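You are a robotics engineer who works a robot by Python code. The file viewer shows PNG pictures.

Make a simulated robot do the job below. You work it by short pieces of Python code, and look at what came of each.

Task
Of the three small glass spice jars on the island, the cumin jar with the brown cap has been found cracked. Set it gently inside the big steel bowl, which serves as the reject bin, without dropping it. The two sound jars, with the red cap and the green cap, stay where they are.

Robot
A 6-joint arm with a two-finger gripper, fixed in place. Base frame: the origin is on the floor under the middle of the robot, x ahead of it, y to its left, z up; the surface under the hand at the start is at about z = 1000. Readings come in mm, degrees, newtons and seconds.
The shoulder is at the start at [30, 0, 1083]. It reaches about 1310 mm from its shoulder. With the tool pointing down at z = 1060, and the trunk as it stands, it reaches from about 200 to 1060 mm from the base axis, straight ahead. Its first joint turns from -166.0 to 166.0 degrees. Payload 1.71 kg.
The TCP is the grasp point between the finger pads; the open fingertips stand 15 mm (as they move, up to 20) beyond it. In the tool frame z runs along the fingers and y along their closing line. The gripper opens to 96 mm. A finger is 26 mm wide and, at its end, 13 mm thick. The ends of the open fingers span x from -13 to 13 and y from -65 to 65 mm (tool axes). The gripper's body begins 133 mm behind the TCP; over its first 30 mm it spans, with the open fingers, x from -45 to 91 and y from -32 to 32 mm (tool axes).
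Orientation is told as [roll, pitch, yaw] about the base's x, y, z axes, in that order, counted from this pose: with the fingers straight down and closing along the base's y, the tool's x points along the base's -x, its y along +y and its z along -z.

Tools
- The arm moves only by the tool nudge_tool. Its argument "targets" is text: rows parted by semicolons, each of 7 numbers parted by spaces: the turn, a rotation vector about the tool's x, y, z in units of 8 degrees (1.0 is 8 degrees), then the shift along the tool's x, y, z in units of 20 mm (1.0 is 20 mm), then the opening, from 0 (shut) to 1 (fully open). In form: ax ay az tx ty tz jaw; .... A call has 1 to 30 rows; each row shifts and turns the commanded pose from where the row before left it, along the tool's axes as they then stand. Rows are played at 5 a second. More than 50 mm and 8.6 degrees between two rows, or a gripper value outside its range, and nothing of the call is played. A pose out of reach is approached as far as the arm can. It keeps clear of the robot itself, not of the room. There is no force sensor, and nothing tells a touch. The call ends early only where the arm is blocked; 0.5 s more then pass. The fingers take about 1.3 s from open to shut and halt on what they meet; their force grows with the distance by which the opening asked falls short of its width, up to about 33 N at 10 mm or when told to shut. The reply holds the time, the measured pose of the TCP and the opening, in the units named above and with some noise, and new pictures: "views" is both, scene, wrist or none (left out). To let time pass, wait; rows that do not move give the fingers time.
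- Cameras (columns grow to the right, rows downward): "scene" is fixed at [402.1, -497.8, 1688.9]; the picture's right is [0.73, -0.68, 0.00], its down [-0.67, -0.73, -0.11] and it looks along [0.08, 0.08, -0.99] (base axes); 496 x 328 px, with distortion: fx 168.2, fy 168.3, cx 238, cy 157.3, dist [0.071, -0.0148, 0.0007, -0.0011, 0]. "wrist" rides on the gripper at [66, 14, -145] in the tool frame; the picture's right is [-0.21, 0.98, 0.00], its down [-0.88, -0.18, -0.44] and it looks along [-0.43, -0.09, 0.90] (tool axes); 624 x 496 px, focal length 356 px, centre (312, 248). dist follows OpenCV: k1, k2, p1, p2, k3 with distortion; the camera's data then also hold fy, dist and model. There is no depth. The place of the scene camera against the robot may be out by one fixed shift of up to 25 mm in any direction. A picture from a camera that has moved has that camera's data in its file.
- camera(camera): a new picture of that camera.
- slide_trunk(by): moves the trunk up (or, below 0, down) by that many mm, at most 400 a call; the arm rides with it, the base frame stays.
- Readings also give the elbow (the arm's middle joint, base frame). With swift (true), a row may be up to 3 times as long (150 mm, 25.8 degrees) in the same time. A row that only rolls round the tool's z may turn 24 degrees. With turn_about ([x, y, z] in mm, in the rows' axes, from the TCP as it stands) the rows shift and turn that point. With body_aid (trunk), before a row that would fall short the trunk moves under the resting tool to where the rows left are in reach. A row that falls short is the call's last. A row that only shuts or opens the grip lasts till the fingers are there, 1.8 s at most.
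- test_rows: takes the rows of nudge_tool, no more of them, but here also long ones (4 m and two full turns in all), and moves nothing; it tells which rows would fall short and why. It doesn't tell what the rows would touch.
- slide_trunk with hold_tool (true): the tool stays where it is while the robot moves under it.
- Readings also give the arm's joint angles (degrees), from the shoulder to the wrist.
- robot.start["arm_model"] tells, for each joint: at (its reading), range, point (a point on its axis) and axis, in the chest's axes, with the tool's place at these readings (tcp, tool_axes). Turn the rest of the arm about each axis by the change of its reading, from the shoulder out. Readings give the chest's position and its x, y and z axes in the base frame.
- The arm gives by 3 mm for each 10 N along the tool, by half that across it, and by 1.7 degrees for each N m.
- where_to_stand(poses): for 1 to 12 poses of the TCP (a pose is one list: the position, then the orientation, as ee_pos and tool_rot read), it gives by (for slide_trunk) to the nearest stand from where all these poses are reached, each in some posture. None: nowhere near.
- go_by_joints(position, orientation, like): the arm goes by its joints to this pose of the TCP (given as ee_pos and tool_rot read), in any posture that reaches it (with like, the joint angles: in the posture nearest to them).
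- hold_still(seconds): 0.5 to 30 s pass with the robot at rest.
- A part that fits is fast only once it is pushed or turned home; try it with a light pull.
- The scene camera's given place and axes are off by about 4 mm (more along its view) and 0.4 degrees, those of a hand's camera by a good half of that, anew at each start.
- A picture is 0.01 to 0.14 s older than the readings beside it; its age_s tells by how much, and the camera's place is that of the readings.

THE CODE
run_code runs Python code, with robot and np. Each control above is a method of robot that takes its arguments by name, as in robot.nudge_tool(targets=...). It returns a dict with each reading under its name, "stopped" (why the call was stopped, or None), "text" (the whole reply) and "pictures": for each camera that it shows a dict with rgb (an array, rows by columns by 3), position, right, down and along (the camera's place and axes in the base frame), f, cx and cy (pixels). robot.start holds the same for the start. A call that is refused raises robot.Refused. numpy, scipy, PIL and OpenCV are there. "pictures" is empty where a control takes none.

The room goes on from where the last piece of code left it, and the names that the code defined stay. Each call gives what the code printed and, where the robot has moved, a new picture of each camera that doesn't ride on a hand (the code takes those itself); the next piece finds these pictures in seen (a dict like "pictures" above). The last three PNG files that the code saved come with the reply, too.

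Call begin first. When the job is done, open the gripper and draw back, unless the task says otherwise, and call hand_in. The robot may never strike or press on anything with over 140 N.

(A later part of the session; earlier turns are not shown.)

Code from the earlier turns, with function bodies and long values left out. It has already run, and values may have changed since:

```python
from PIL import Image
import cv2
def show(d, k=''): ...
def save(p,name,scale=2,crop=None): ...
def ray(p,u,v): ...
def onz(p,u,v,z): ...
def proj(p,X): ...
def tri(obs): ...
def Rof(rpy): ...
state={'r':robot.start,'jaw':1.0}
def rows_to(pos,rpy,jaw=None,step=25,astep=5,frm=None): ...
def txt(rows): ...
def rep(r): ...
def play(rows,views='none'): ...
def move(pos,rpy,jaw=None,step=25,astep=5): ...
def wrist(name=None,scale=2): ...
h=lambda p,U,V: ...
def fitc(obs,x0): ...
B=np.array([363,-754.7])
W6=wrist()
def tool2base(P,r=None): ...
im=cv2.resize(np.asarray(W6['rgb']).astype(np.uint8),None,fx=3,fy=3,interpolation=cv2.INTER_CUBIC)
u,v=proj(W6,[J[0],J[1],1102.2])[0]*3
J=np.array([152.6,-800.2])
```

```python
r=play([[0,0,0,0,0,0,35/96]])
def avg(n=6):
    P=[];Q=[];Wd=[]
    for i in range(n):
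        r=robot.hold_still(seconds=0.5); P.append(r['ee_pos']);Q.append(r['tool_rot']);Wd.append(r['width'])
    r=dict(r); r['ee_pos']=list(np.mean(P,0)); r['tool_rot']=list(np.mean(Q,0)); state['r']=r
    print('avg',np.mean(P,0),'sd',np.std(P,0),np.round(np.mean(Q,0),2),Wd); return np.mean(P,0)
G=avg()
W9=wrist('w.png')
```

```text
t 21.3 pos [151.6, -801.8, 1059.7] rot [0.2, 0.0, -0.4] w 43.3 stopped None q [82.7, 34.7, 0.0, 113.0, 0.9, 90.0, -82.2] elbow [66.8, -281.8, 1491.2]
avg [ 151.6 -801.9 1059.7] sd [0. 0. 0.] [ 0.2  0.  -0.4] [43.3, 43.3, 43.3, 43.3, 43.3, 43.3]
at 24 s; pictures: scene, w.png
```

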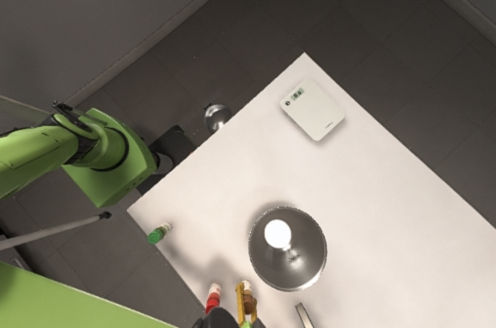

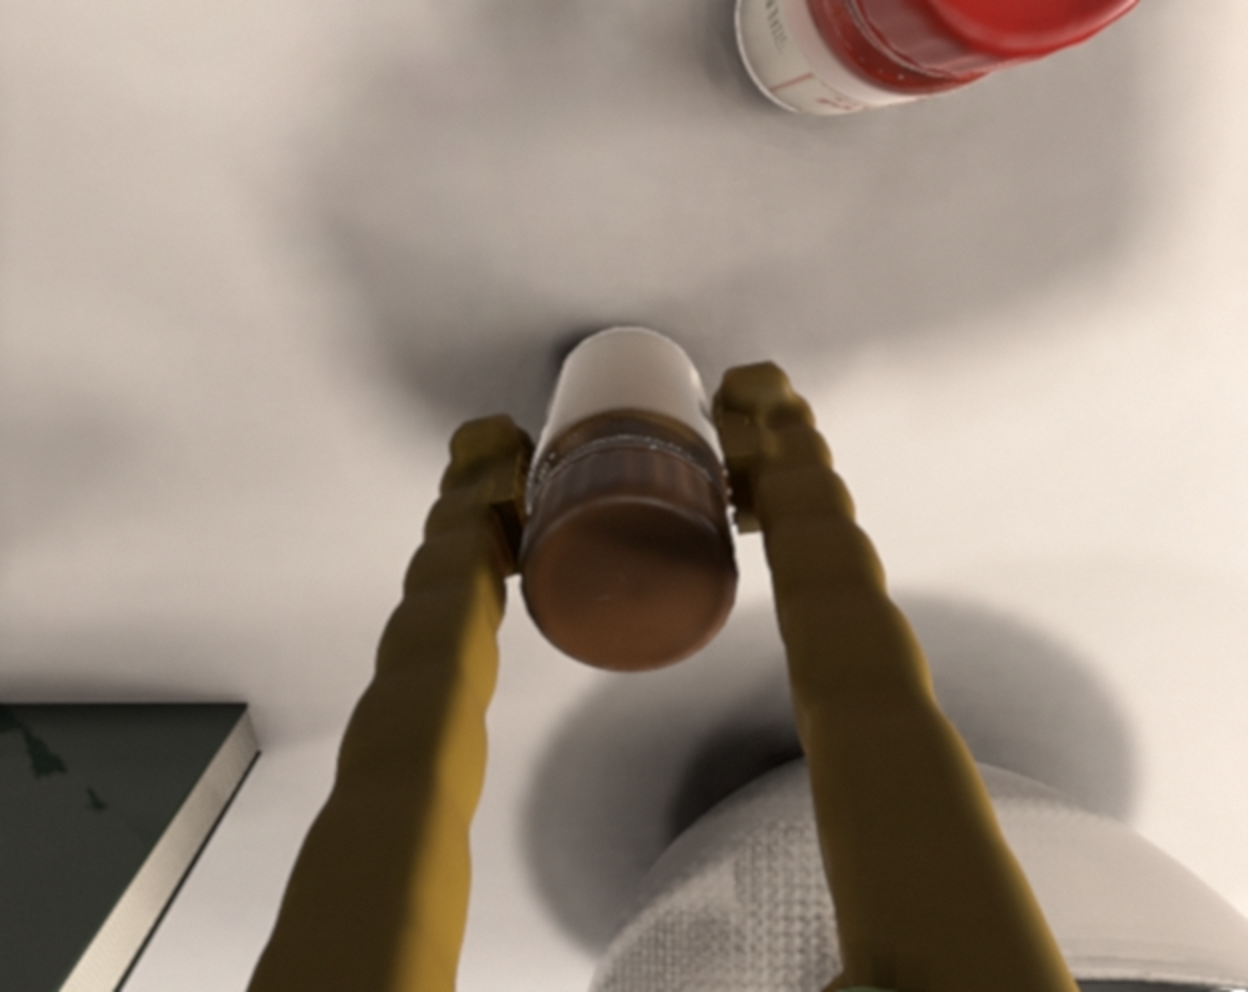

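```python
move([G[0],G[1],G[2]+20],[0.2,0,-0.4],step=4)
W10=wrist('w1.png')
move([G[0],G[1],1235],[0.2,0,-0.4],step=12)
W11=wrist('w2.png')
```

```text
t 25.8 pos [152.3, -802.8, 1079.0] rot [0.2, 0.0, -0.4] w 43.3 stopped None q [82.7, 33.8, 0.0, 110.9, 0.9, 90.0, -82.2] elbow [64.6, -276.1, 1496.3]
t 29.0 pos [152.5, -799.7, 1235.3] rot [0.2, 0.0, -0.4] w 43.3 stopped None q [82.9, 29.6, 0.0, 93.5, 0.9, 90.0, -82.4] elbow [63.7, -246.6, 1517.8]
at 29 s; pictures: scene, w1.png, w2.png
```

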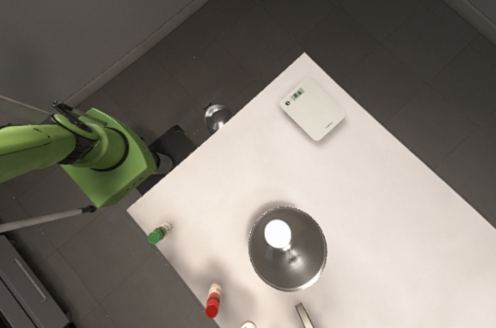

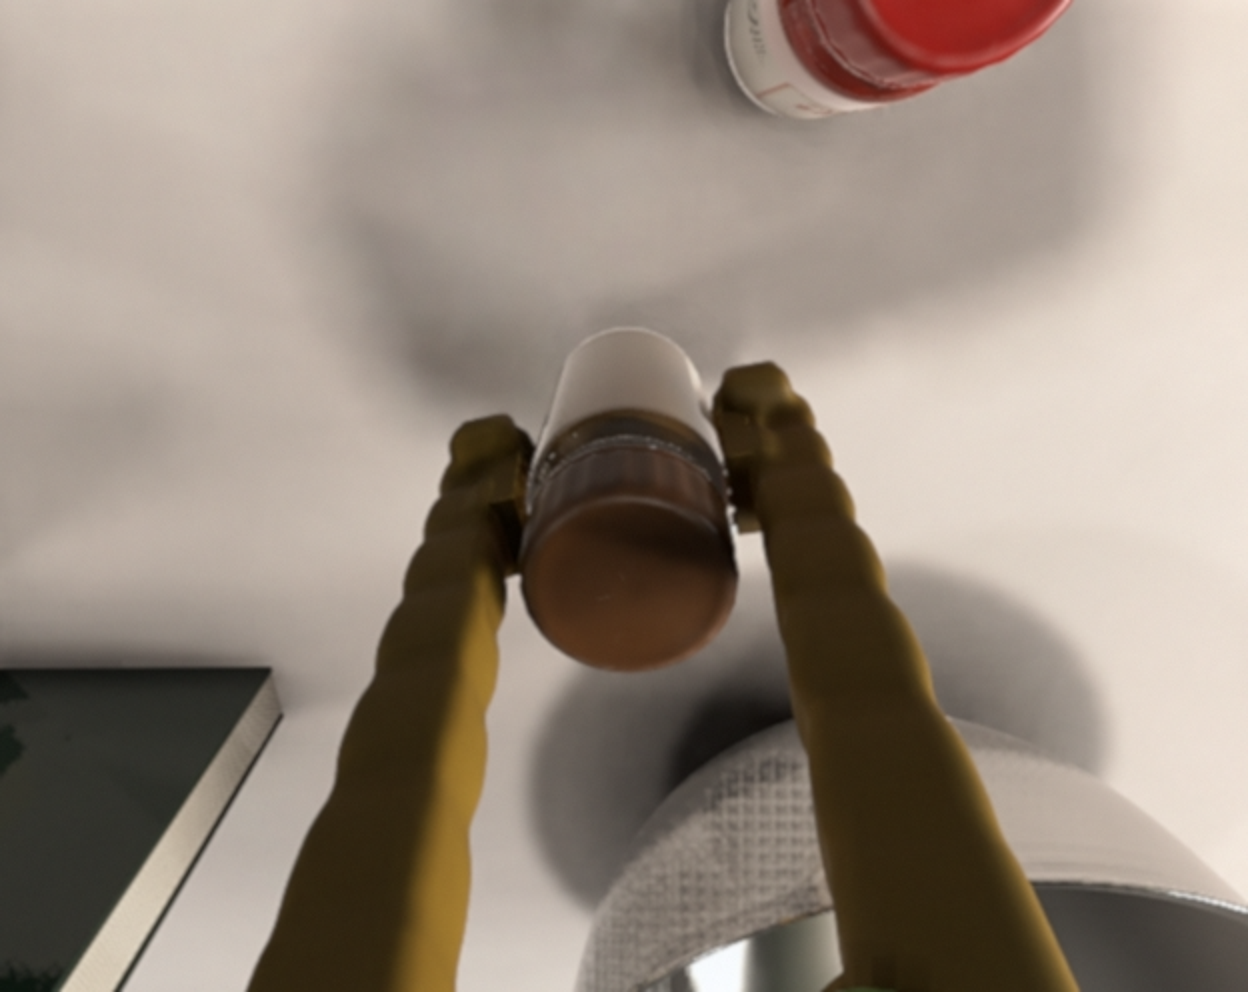

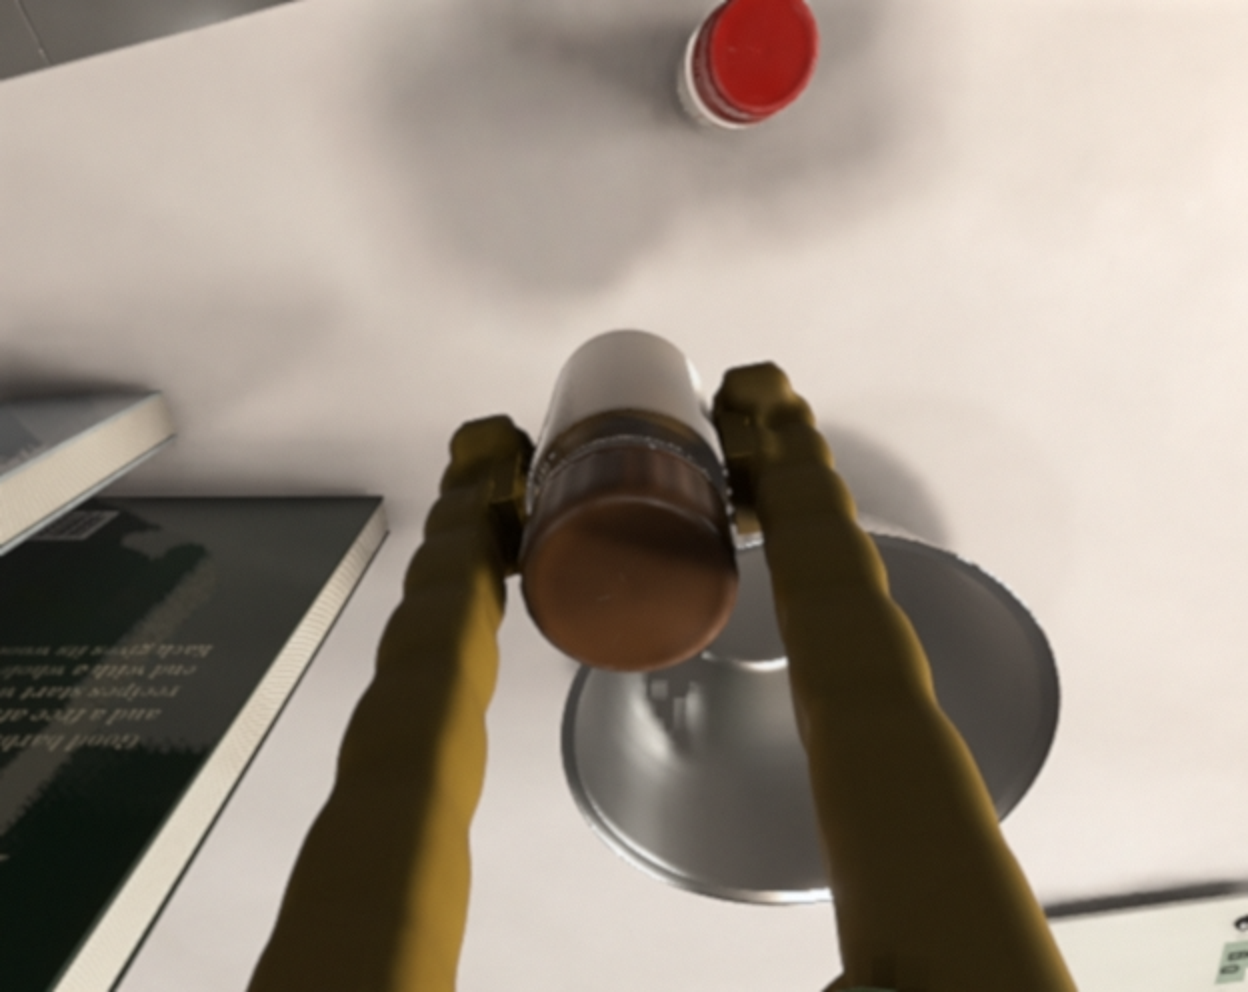

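```python
O=[0.2,0,-0.4]
move([B[0]-0.5,B[1]-0.5,1235],O,step=14)
W12=wrist('w1.png')
move([B[0]-0.5,B[1]-0.5,1095],O,step=10)
W13=wrist('w2.png')
```

```text
t 32.6 pos [362.7, -755.8, 1234.4] rot [-0.1, 0.2, -0.4] w 43.3 stopped None q [67.7, 30.9, 0.0, 92.3, 0.7, 89.8, -67.2] elbow [125.0, -235.1, 1509.8]
t 36.0 pos [362.4, -753.5, 1092.9] rot [-0.1, 0.1, -0.4] w 43.3 stopped None q [67.5, 33.9, 0.0, 108.4, 0.8, 89.8, -67.0] elbow [134.3, -258.7, 1497.2]
at 36 s; pictures: scene, w1.png, w2.png
```

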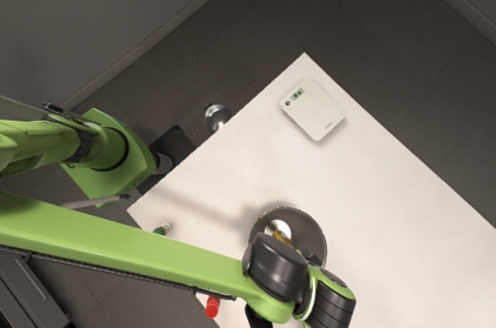

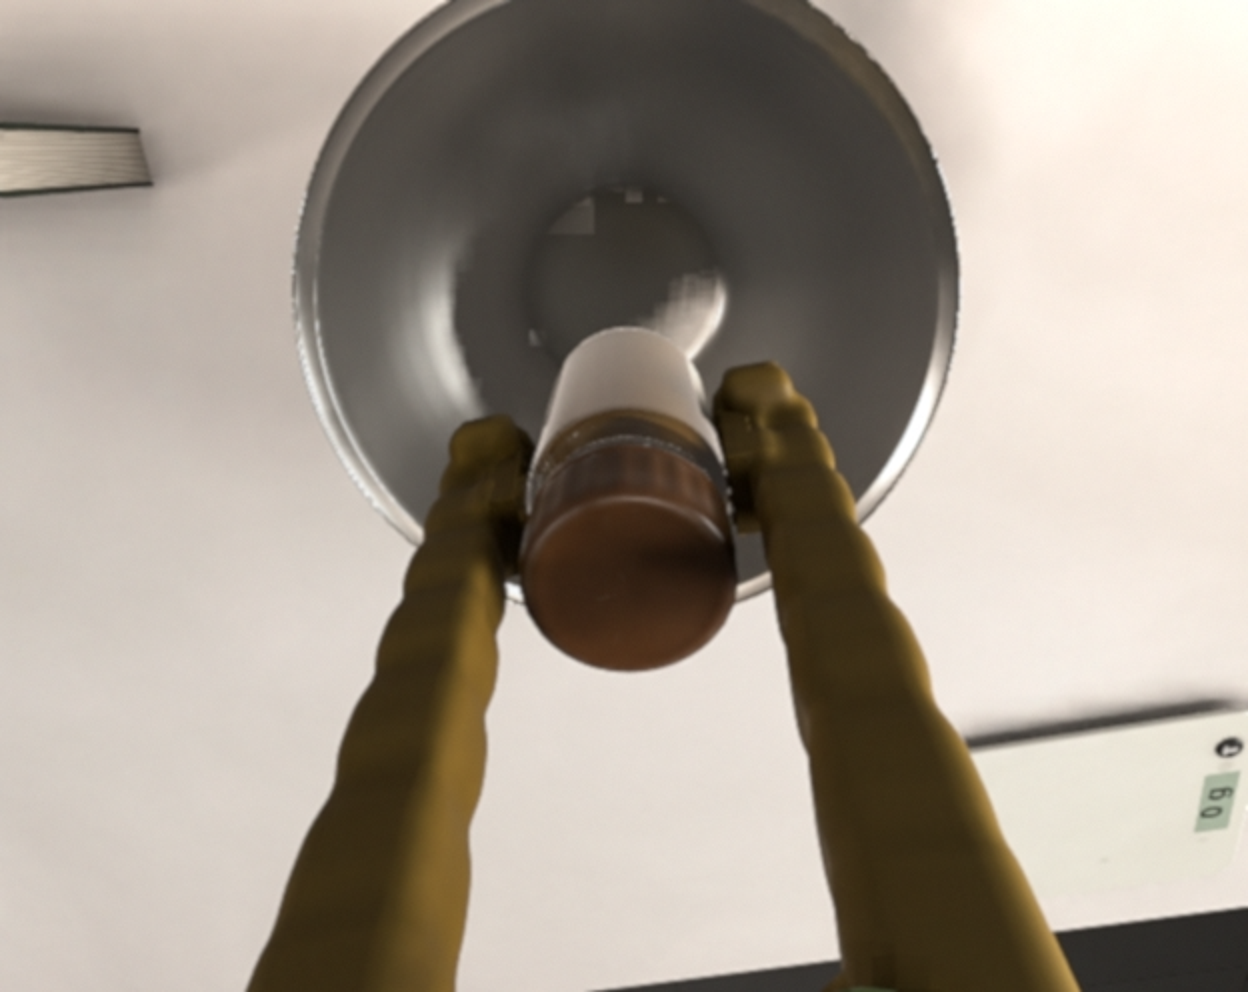

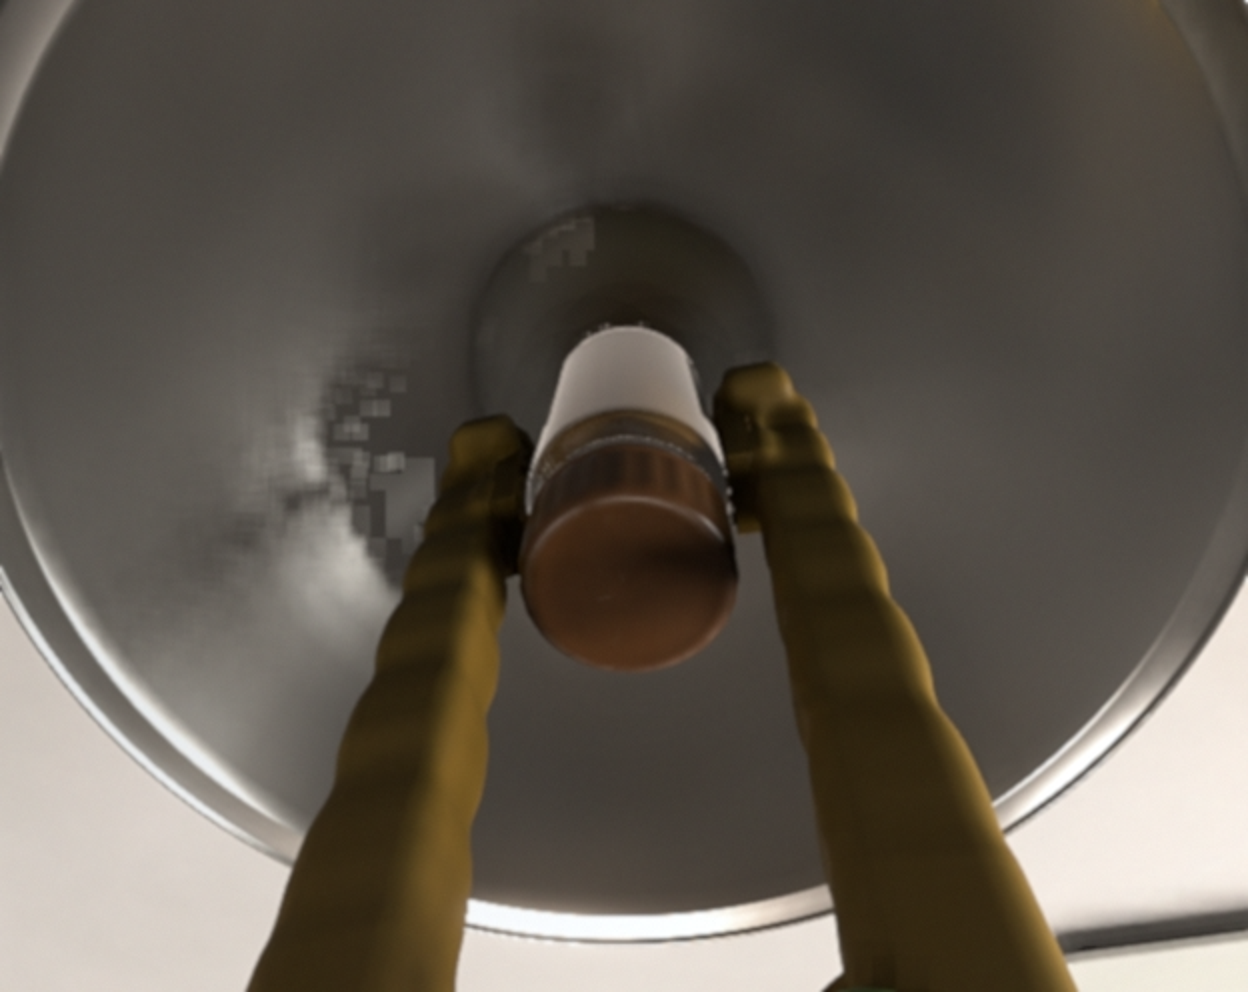

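```python
j=35/96
play([[0,0,0,0,0,3/20,j]]*7)
cum=0; log=[]
for i in range(5):
    r=play([[0,0,0,0,0,1/20,j]]*2); cum+=2; log.append((cum,r['ee_pos'][2]))
    if r['stopped']: break
print(log)
W14=wrist('w2.png')
```

```text
t 37.9 pos [361.5, -753.8, 1072.2] rot [-0.1, 0.1, -0.4] w 43.3 stopped None q [67.5, 34.8, 0.0, 110.6, 0.8, 89.8, -67.0] elbow [138.5, -263.7, 1491.8]
t 38.7 pos [362.1, -753.7, 1070.9] rot [-0.1, 0.1, -0.4] w 43.3 stopped None q [67.5, 34.9, 0.0, 110.9, 0.8, 89.8, -67.1] elbow [139.5, -260.3, 1492.9]
t 39.3 pos [361.2, -753.4, 1068.5] rot [-0.1, 0.1, -0.4] w 43.3 stopped None q [67.6, 35.0, 0.0, 111.1, 0.8, 89.8, -67.1] elbow [139.5, -260.3, 1492.9]
t 40.2 pos [361.8, -753.5, 1065.4] rot [-0.1, 0.1, -0.4] w 43.3 stopped None q [67.6, 35.1, 0.0, 111.3, 0.8, 89.8, -67.1] elbow [140.5, -268.1, 1488.1]
t 41.0 pos [362.7, -753.9, 1064.9] rot [-0.1, 0.1, -0.4] w 43.3 stopped None q [67.5, 35.2, 0.0, 111.4, 0.8, 89.8, -67.0] elbow [140.8, -267.8, 1489.2]
t 41.5 pos [362.6, -754.3, 1061.9] rot [-0.1, 0.1, -0.4] w 43.3 stopped None q [67.5, 35.2, 0.0, 111.7, 0.8, 89.8, -67.0] elbow [140.8, -267.8, 1489.2]
[(2, 1070.9), (4, 1068.5), (6, 1065.4), (8, 1064.9), (10, 1061.9)]
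at 42 s; pictures: scene, w2.png
```

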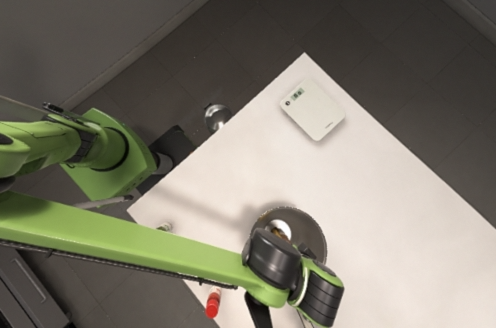

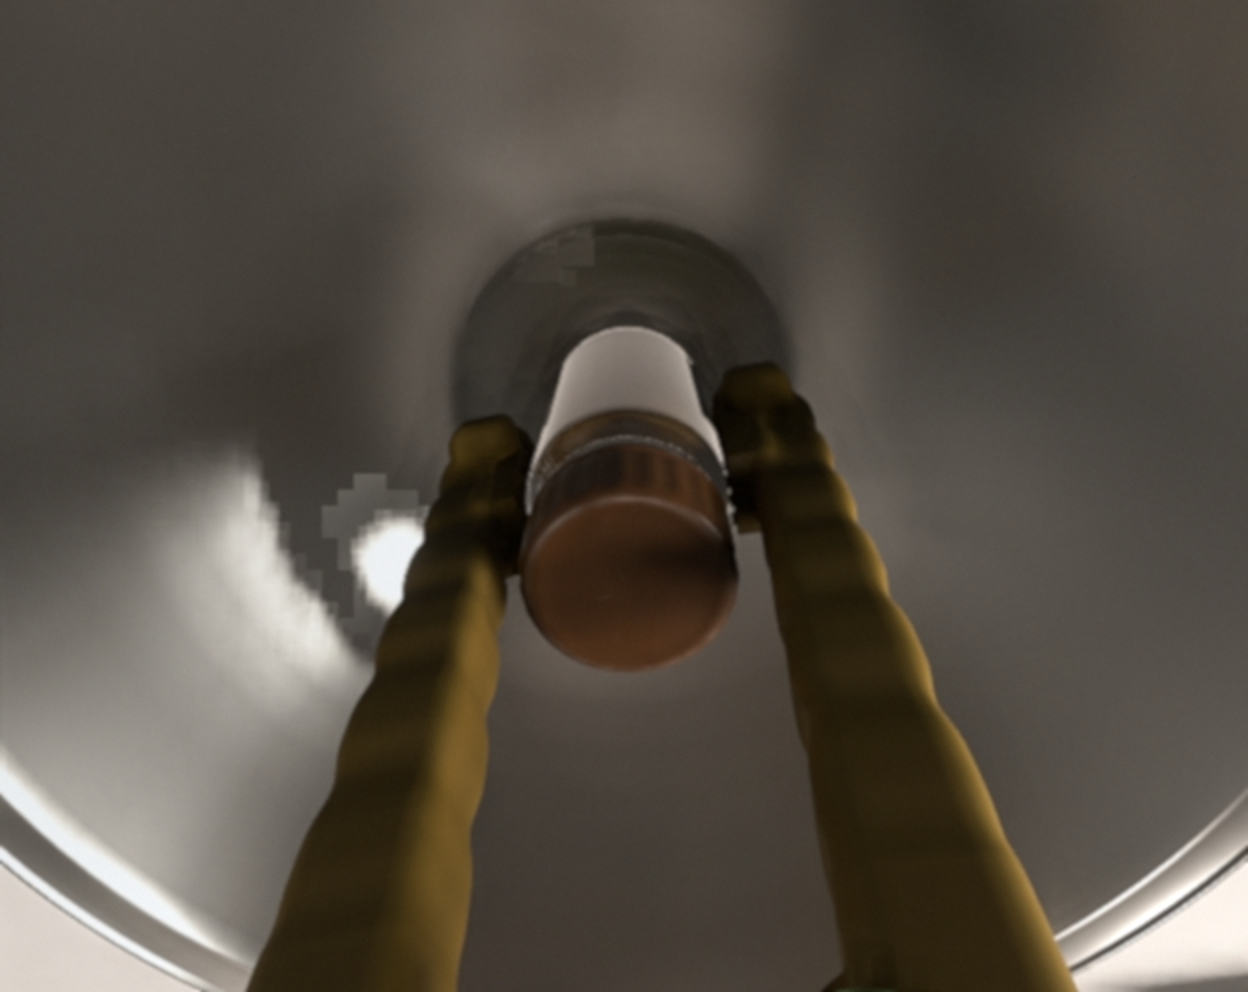

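```python
pics=[W14]
for i in range(3):
    r=play([[0,0,0,0,0,0.75/20,j]]*2); cum+=1.5; log.append((cum,r['ee_pos'][2])); pics.append(wrist())
    if r['stopped']: break
print(log)
def g(p): return cv2.cvtColor(np.asarray(p['rgb']).astype(np.uint8),cv2.COLOR_RGB2GRAY).astype(np.float32)
for a,b in zip(pics[:-1],pics[1:]):
    print('cap',np.round(cv2.phaseCorrelate(g(a)[200:345,265:365],g(b)[200:345,265:365])[0],2),'rimL',np.round(cv2.phaseCorrelate(g(a)[370:496,0:120],g(b)[370:496,0:120])[0],2),'rimR',np.round(cv2.phaseCorrelate(g(a)[380:496,540:624],g(b)[380:496,540:624])[0],2))
save(pics[-1],'w2.png')
```

```text
t 42.2 pos [362.6, -754.0, 1061.9] rot [0.0, 0.1, -0.6] w 43.3 stopped None q [67.5, 35.2, 0.0, 111.7, 0.8, 89.6, -67.0] elbow [140.8, -267.8, 1489.2]
t 42.7 pos [362.6, -753.9, 1061.8] rot [-0.1, 0.1, -0.6] w 43.3 stopped None q [67.5, 35.1, 0.0, 111.8, 0.8, 89.6, -67.0] elbow [140.8, -262.8, 1488.1]
t 43.3 pos [362.5, -753.8, 1061.8] rot [-0.2, 0.0, -0.5] w 43.3 stopped None q [67.5, 35.1, 0.0, 111.8, 0.8, 89.5, -67.0] elbow [140.8, -262.8, 1488.1]
[(2, 1070.9), (4, 1068.5), (6, 1065.4), (8, 1064.9), (10, 1061.9), (11.5, 1061.9), (13.0, 1061.8), (14.5, 1061.8)]
cap [-0. -0.] rimL [-0.1  0.7] rimR [0.4 0.6]
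cap [-0.  0.] rimL [-0.  -0.1] rimR [-0.   0.1]
cap [-0.  0.] rimL [-0.   0.1] rimR [0.  0.2]
at 43 s; pictures: scene, w2.png
```

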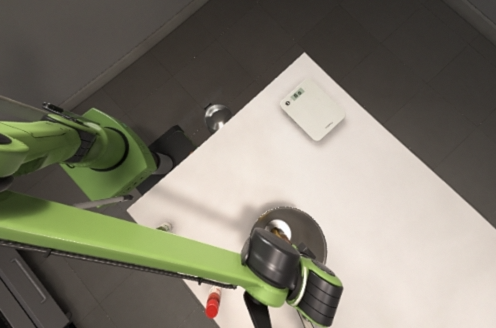

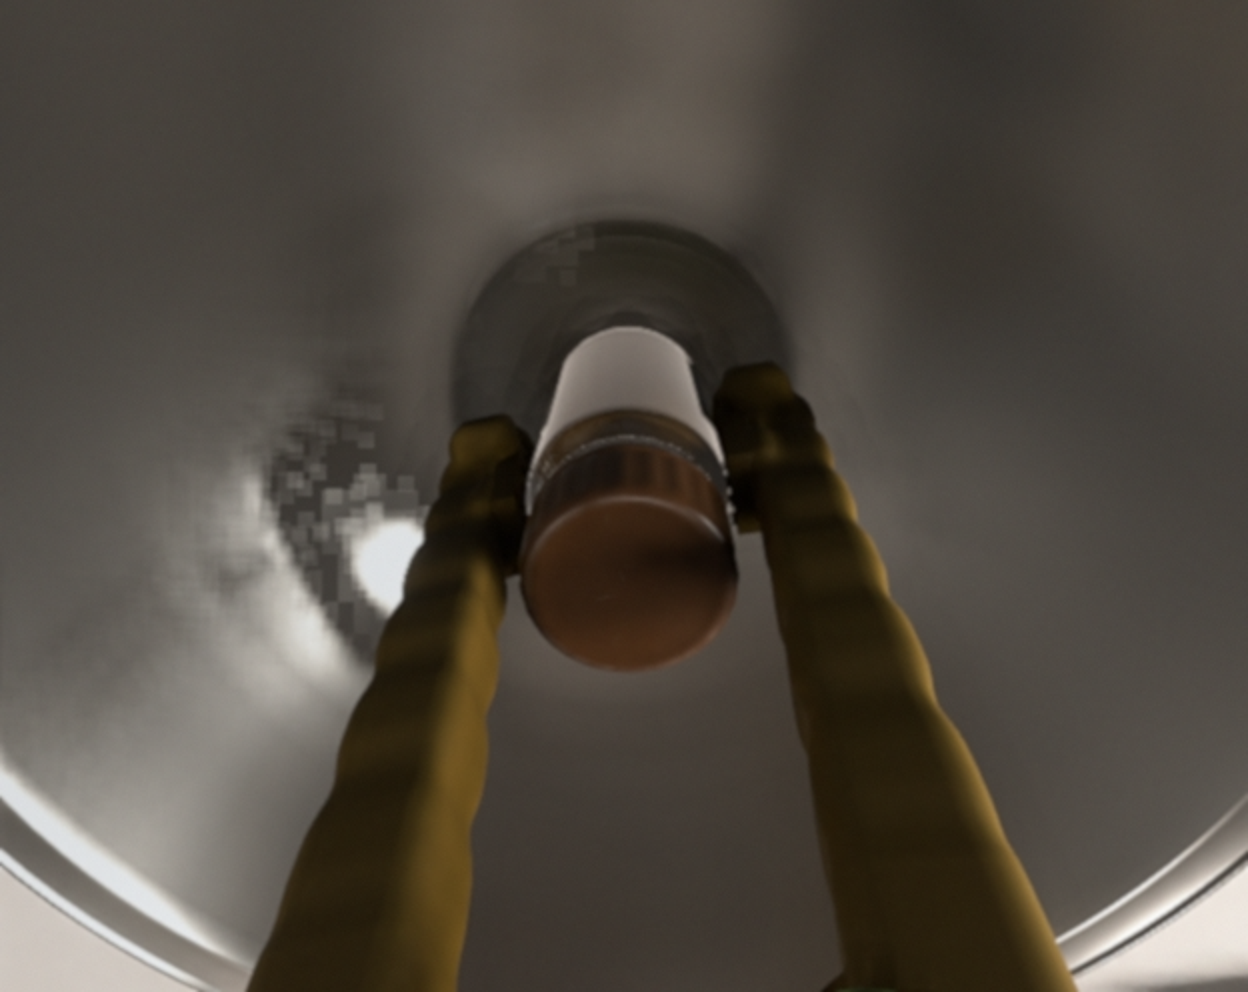

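```python
play([[0,0,0,0,0,-1.5/20,j]]*2)
play([[0,0,0,0,0,0,w_/96] for w_ in (40,45,50,60,72)])
W15=wrist('w1.png')
```

```text
t 43.9 pos [362.5, -753.8, 1061.8] rot [-0.1, 0.0, -0.5] w 43.3 stopped None q [67.5, 35.1, 0.0, 111.8, 0.8, 89.6, -67.0] elbow [140.8, -262.8, 1488.1]
t 46.1 pos [360.9, -753.8, 1060.7] rot [0.2, -0.2, -0.4] w 71.6 stopped None q [67.7, 35.3, 0.0, 111.9, 1.1, 89.8, -67.2] elbow [141.4, -266.4, 1489.8]
at 46 s; pictures: scene, w1.png
```

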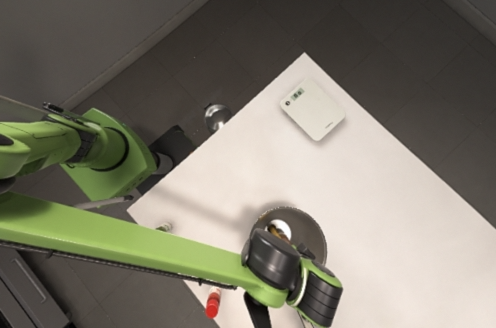

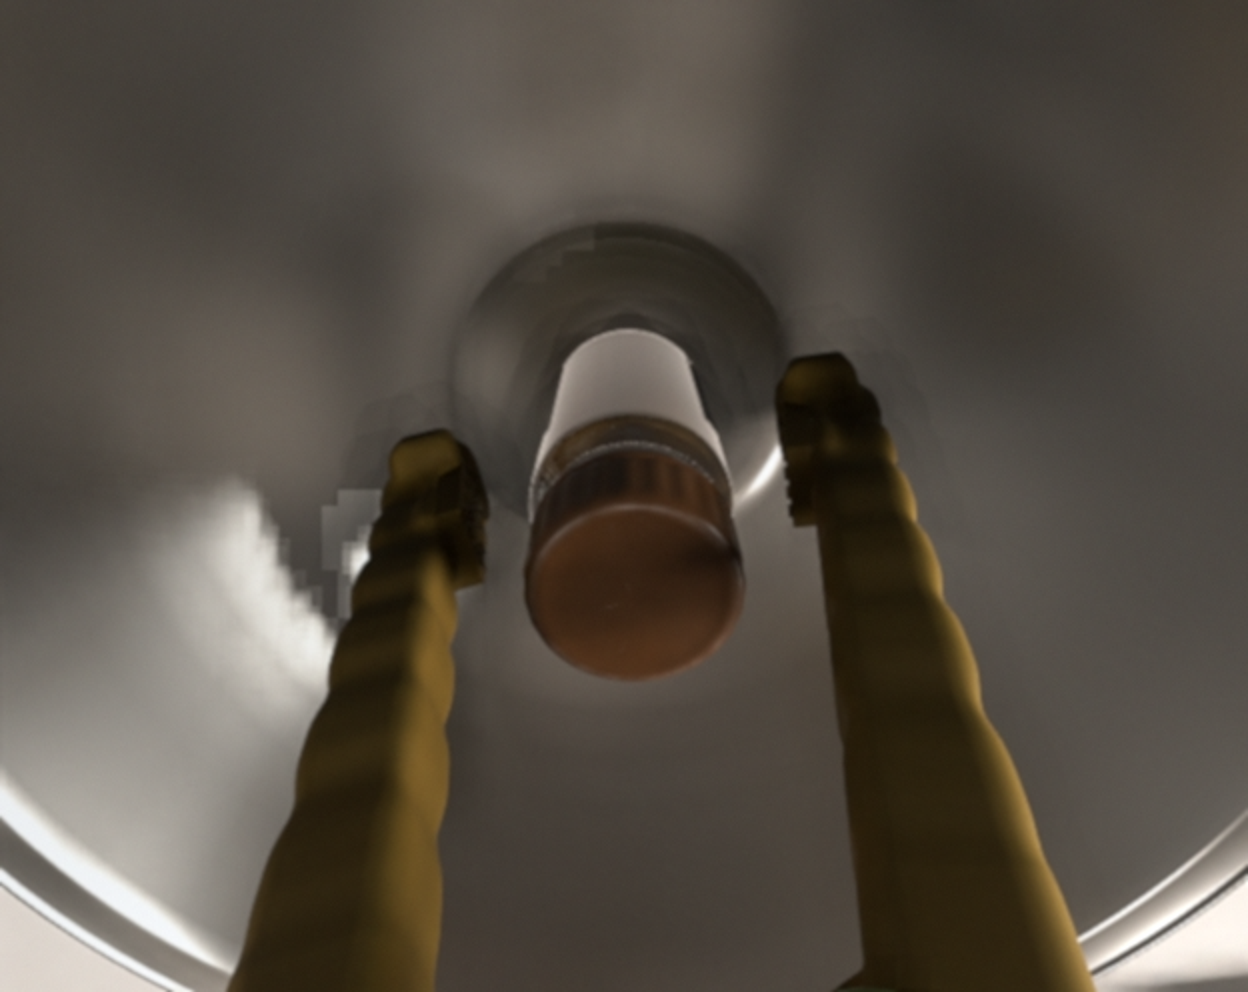

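```python
p=state['r']['ee_pos']
move([p[0],p[1],1200],[0,0,-0.4],step=12)
move([330,-760,1300],[0,0,0],jaw=1.0,step=20)
W16=wrist('w1.png')
move([130,-620,1380],[0,0,0],step=25)
r=robot.hold_still(seconds=2); rep(r)
W17=wrist('w2.png')
S1=robot.camera(camera='scene')['pictures']['scene']; save(S1,'s.png',3)
print('expected brown cap',proj(W16,[363,-754,1104])*2,proj(W17,[363,-754,1104])*2,'red',proj(W17,[69,-734.6,1104])*2)
```

```text
t 48.9 pos [362.7, -755.9, 1200.4] rot [-0.1, 0.2, -0.5] w 71.6 stopped None q [67.6, 31.1, 0.0, 96.5, 0.6, 89.6, -67.2] elbow [128.6, -241.0, 1509.0]
t 50.6 pos [329.0, -759.8, 1299.6] rot [0.3, 0.1, -0.1] w 95.6 stopped None q [70.1, 30.0, 0.0, 84.9, 1.0, 89.9, -70.1] elbow [114.2, -235.8, 1514.9]
t 53.4 pos [130.2, -619.2, 1380.8] rot [0.0, -0.1, 0.5] w 95.6 stopped None q [83.2, 7.7, 0.0, 83.0, 1.1, 89.9, -83.7] elbow [37.4, -66.6, 1577.3]
t 55.4 pos [130.5, -619.2, 1380.3] rot [0.0, -0.1, 0.5] w 95.6 stopped None q [83.2, 7.7, 0.0, 83.0, 1.1, 89.9, -83.7] elbow [37.4, -66.6, 1577.3]
expected brown cap [[647.8 371.8]] [[505.9 634. ]] red [[394.8 203. ]]
at 55 s; pictures: scene, w1.png, w2.png, s.png
```

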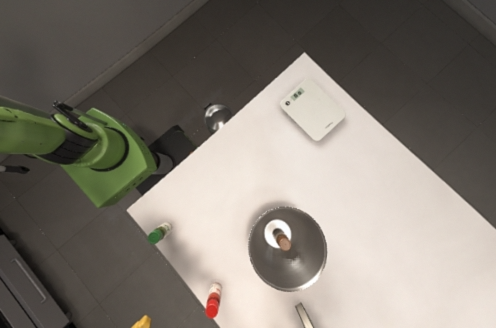

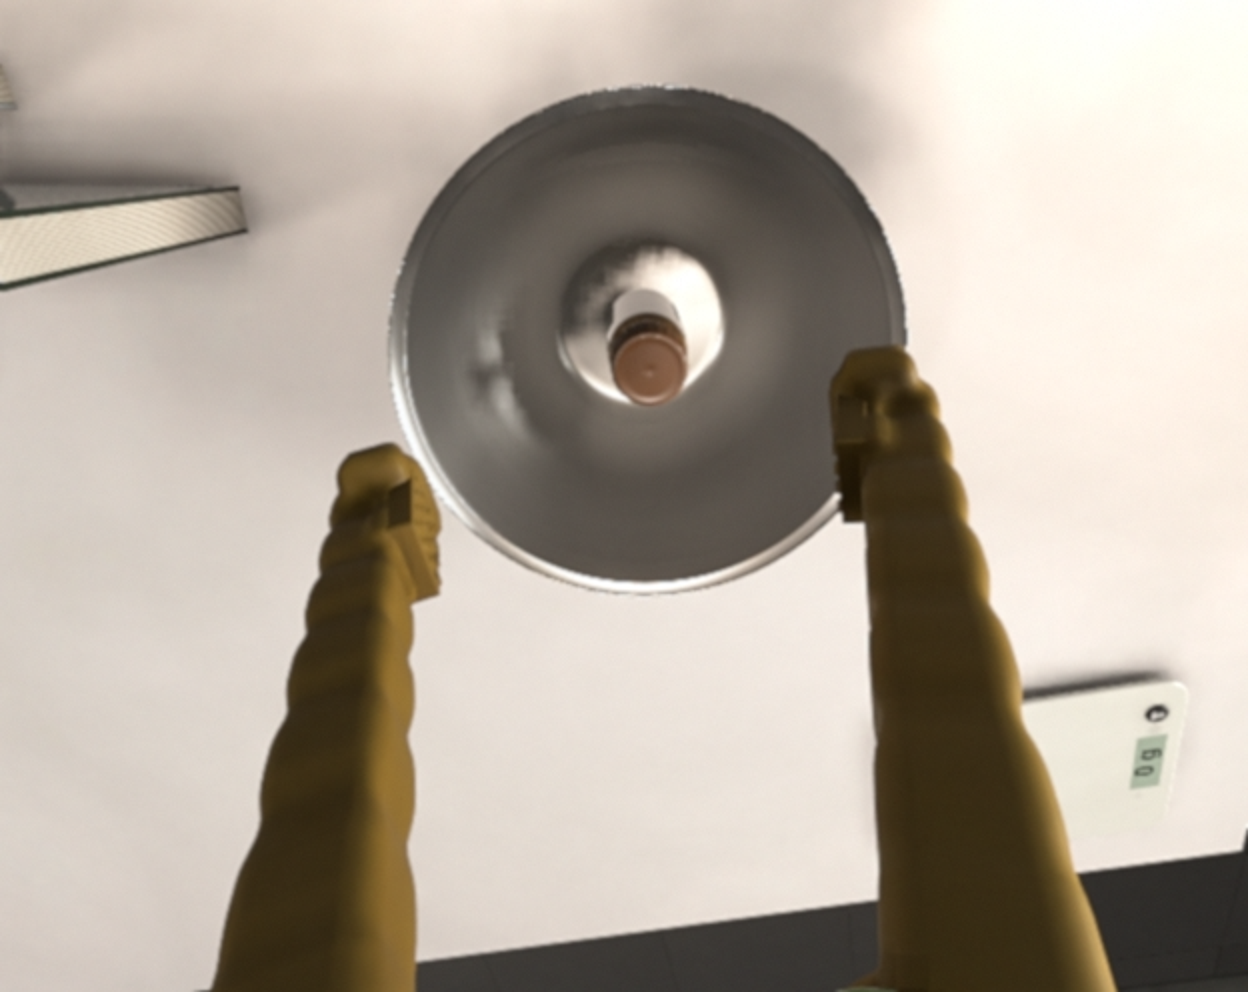

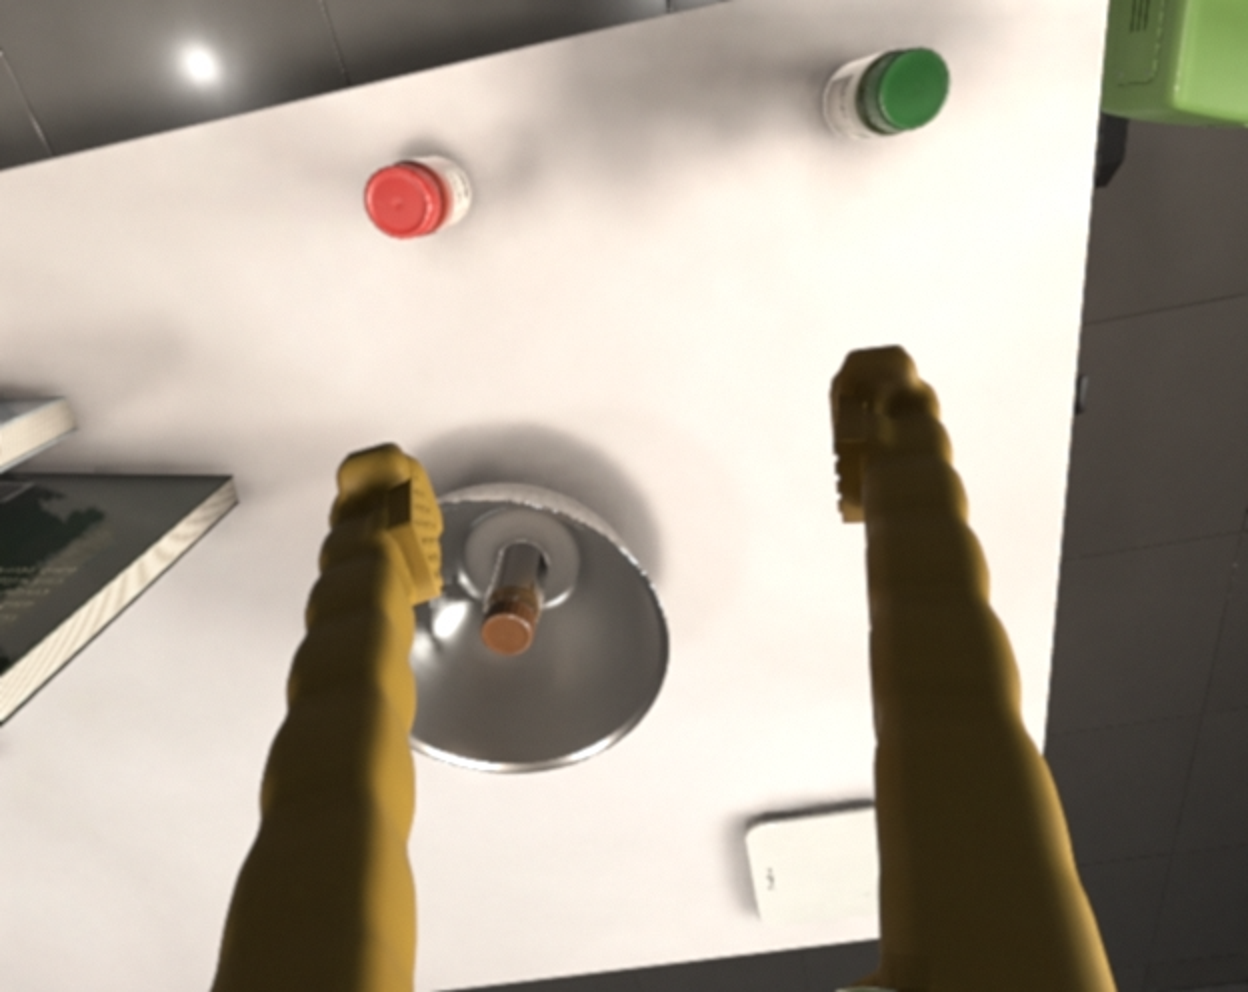

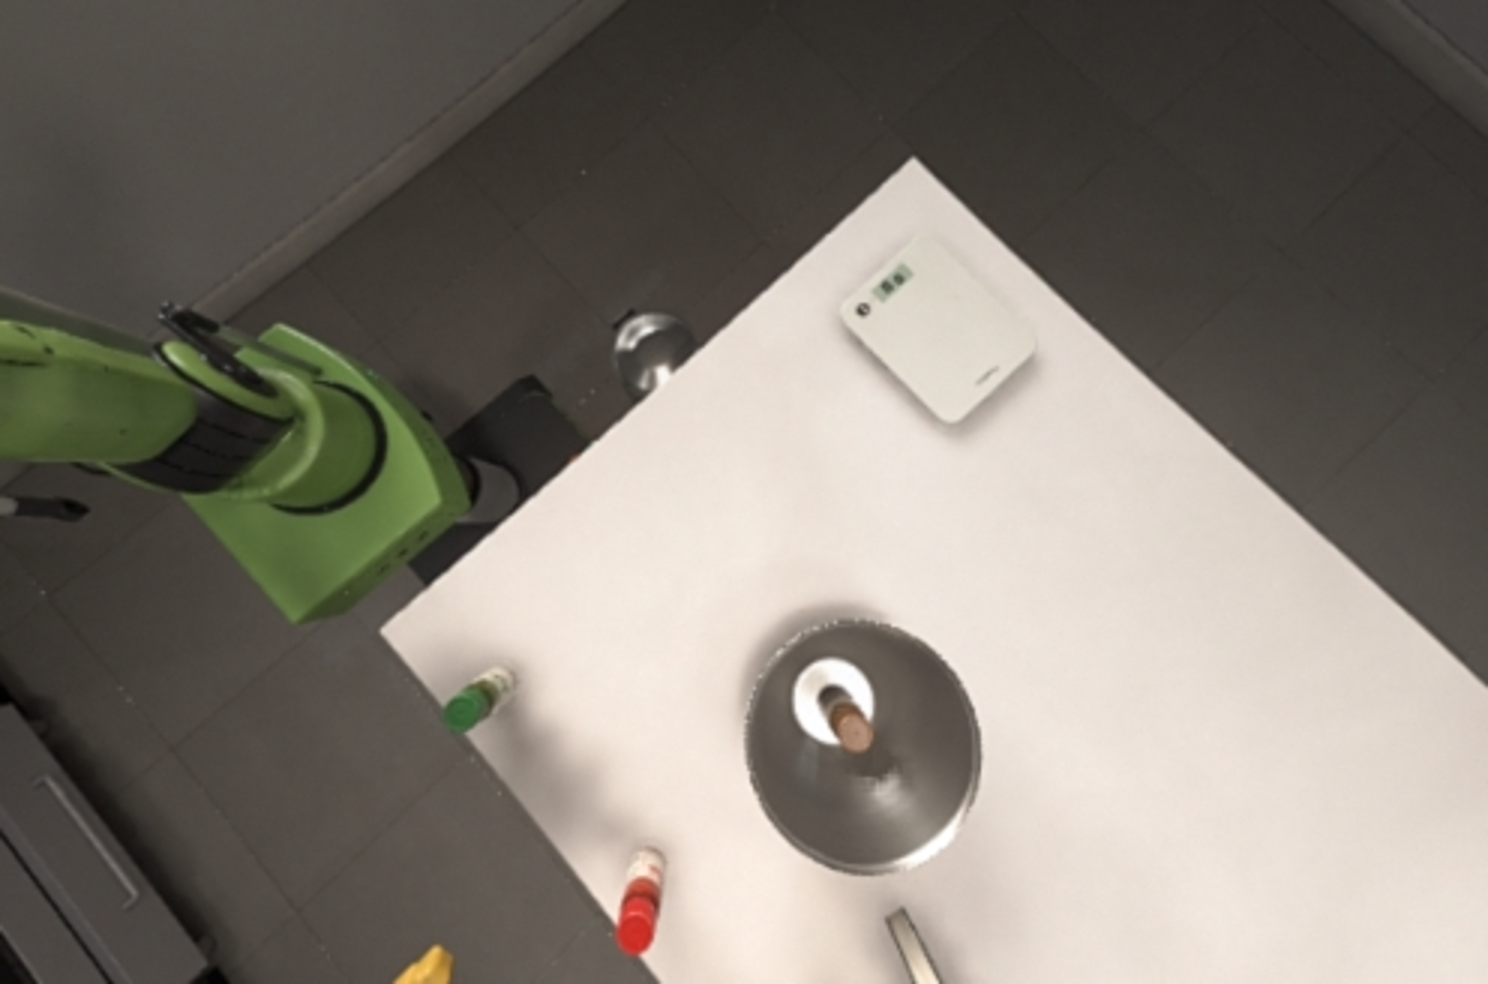

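Request:
hand_in()

```text
Handed in.
```

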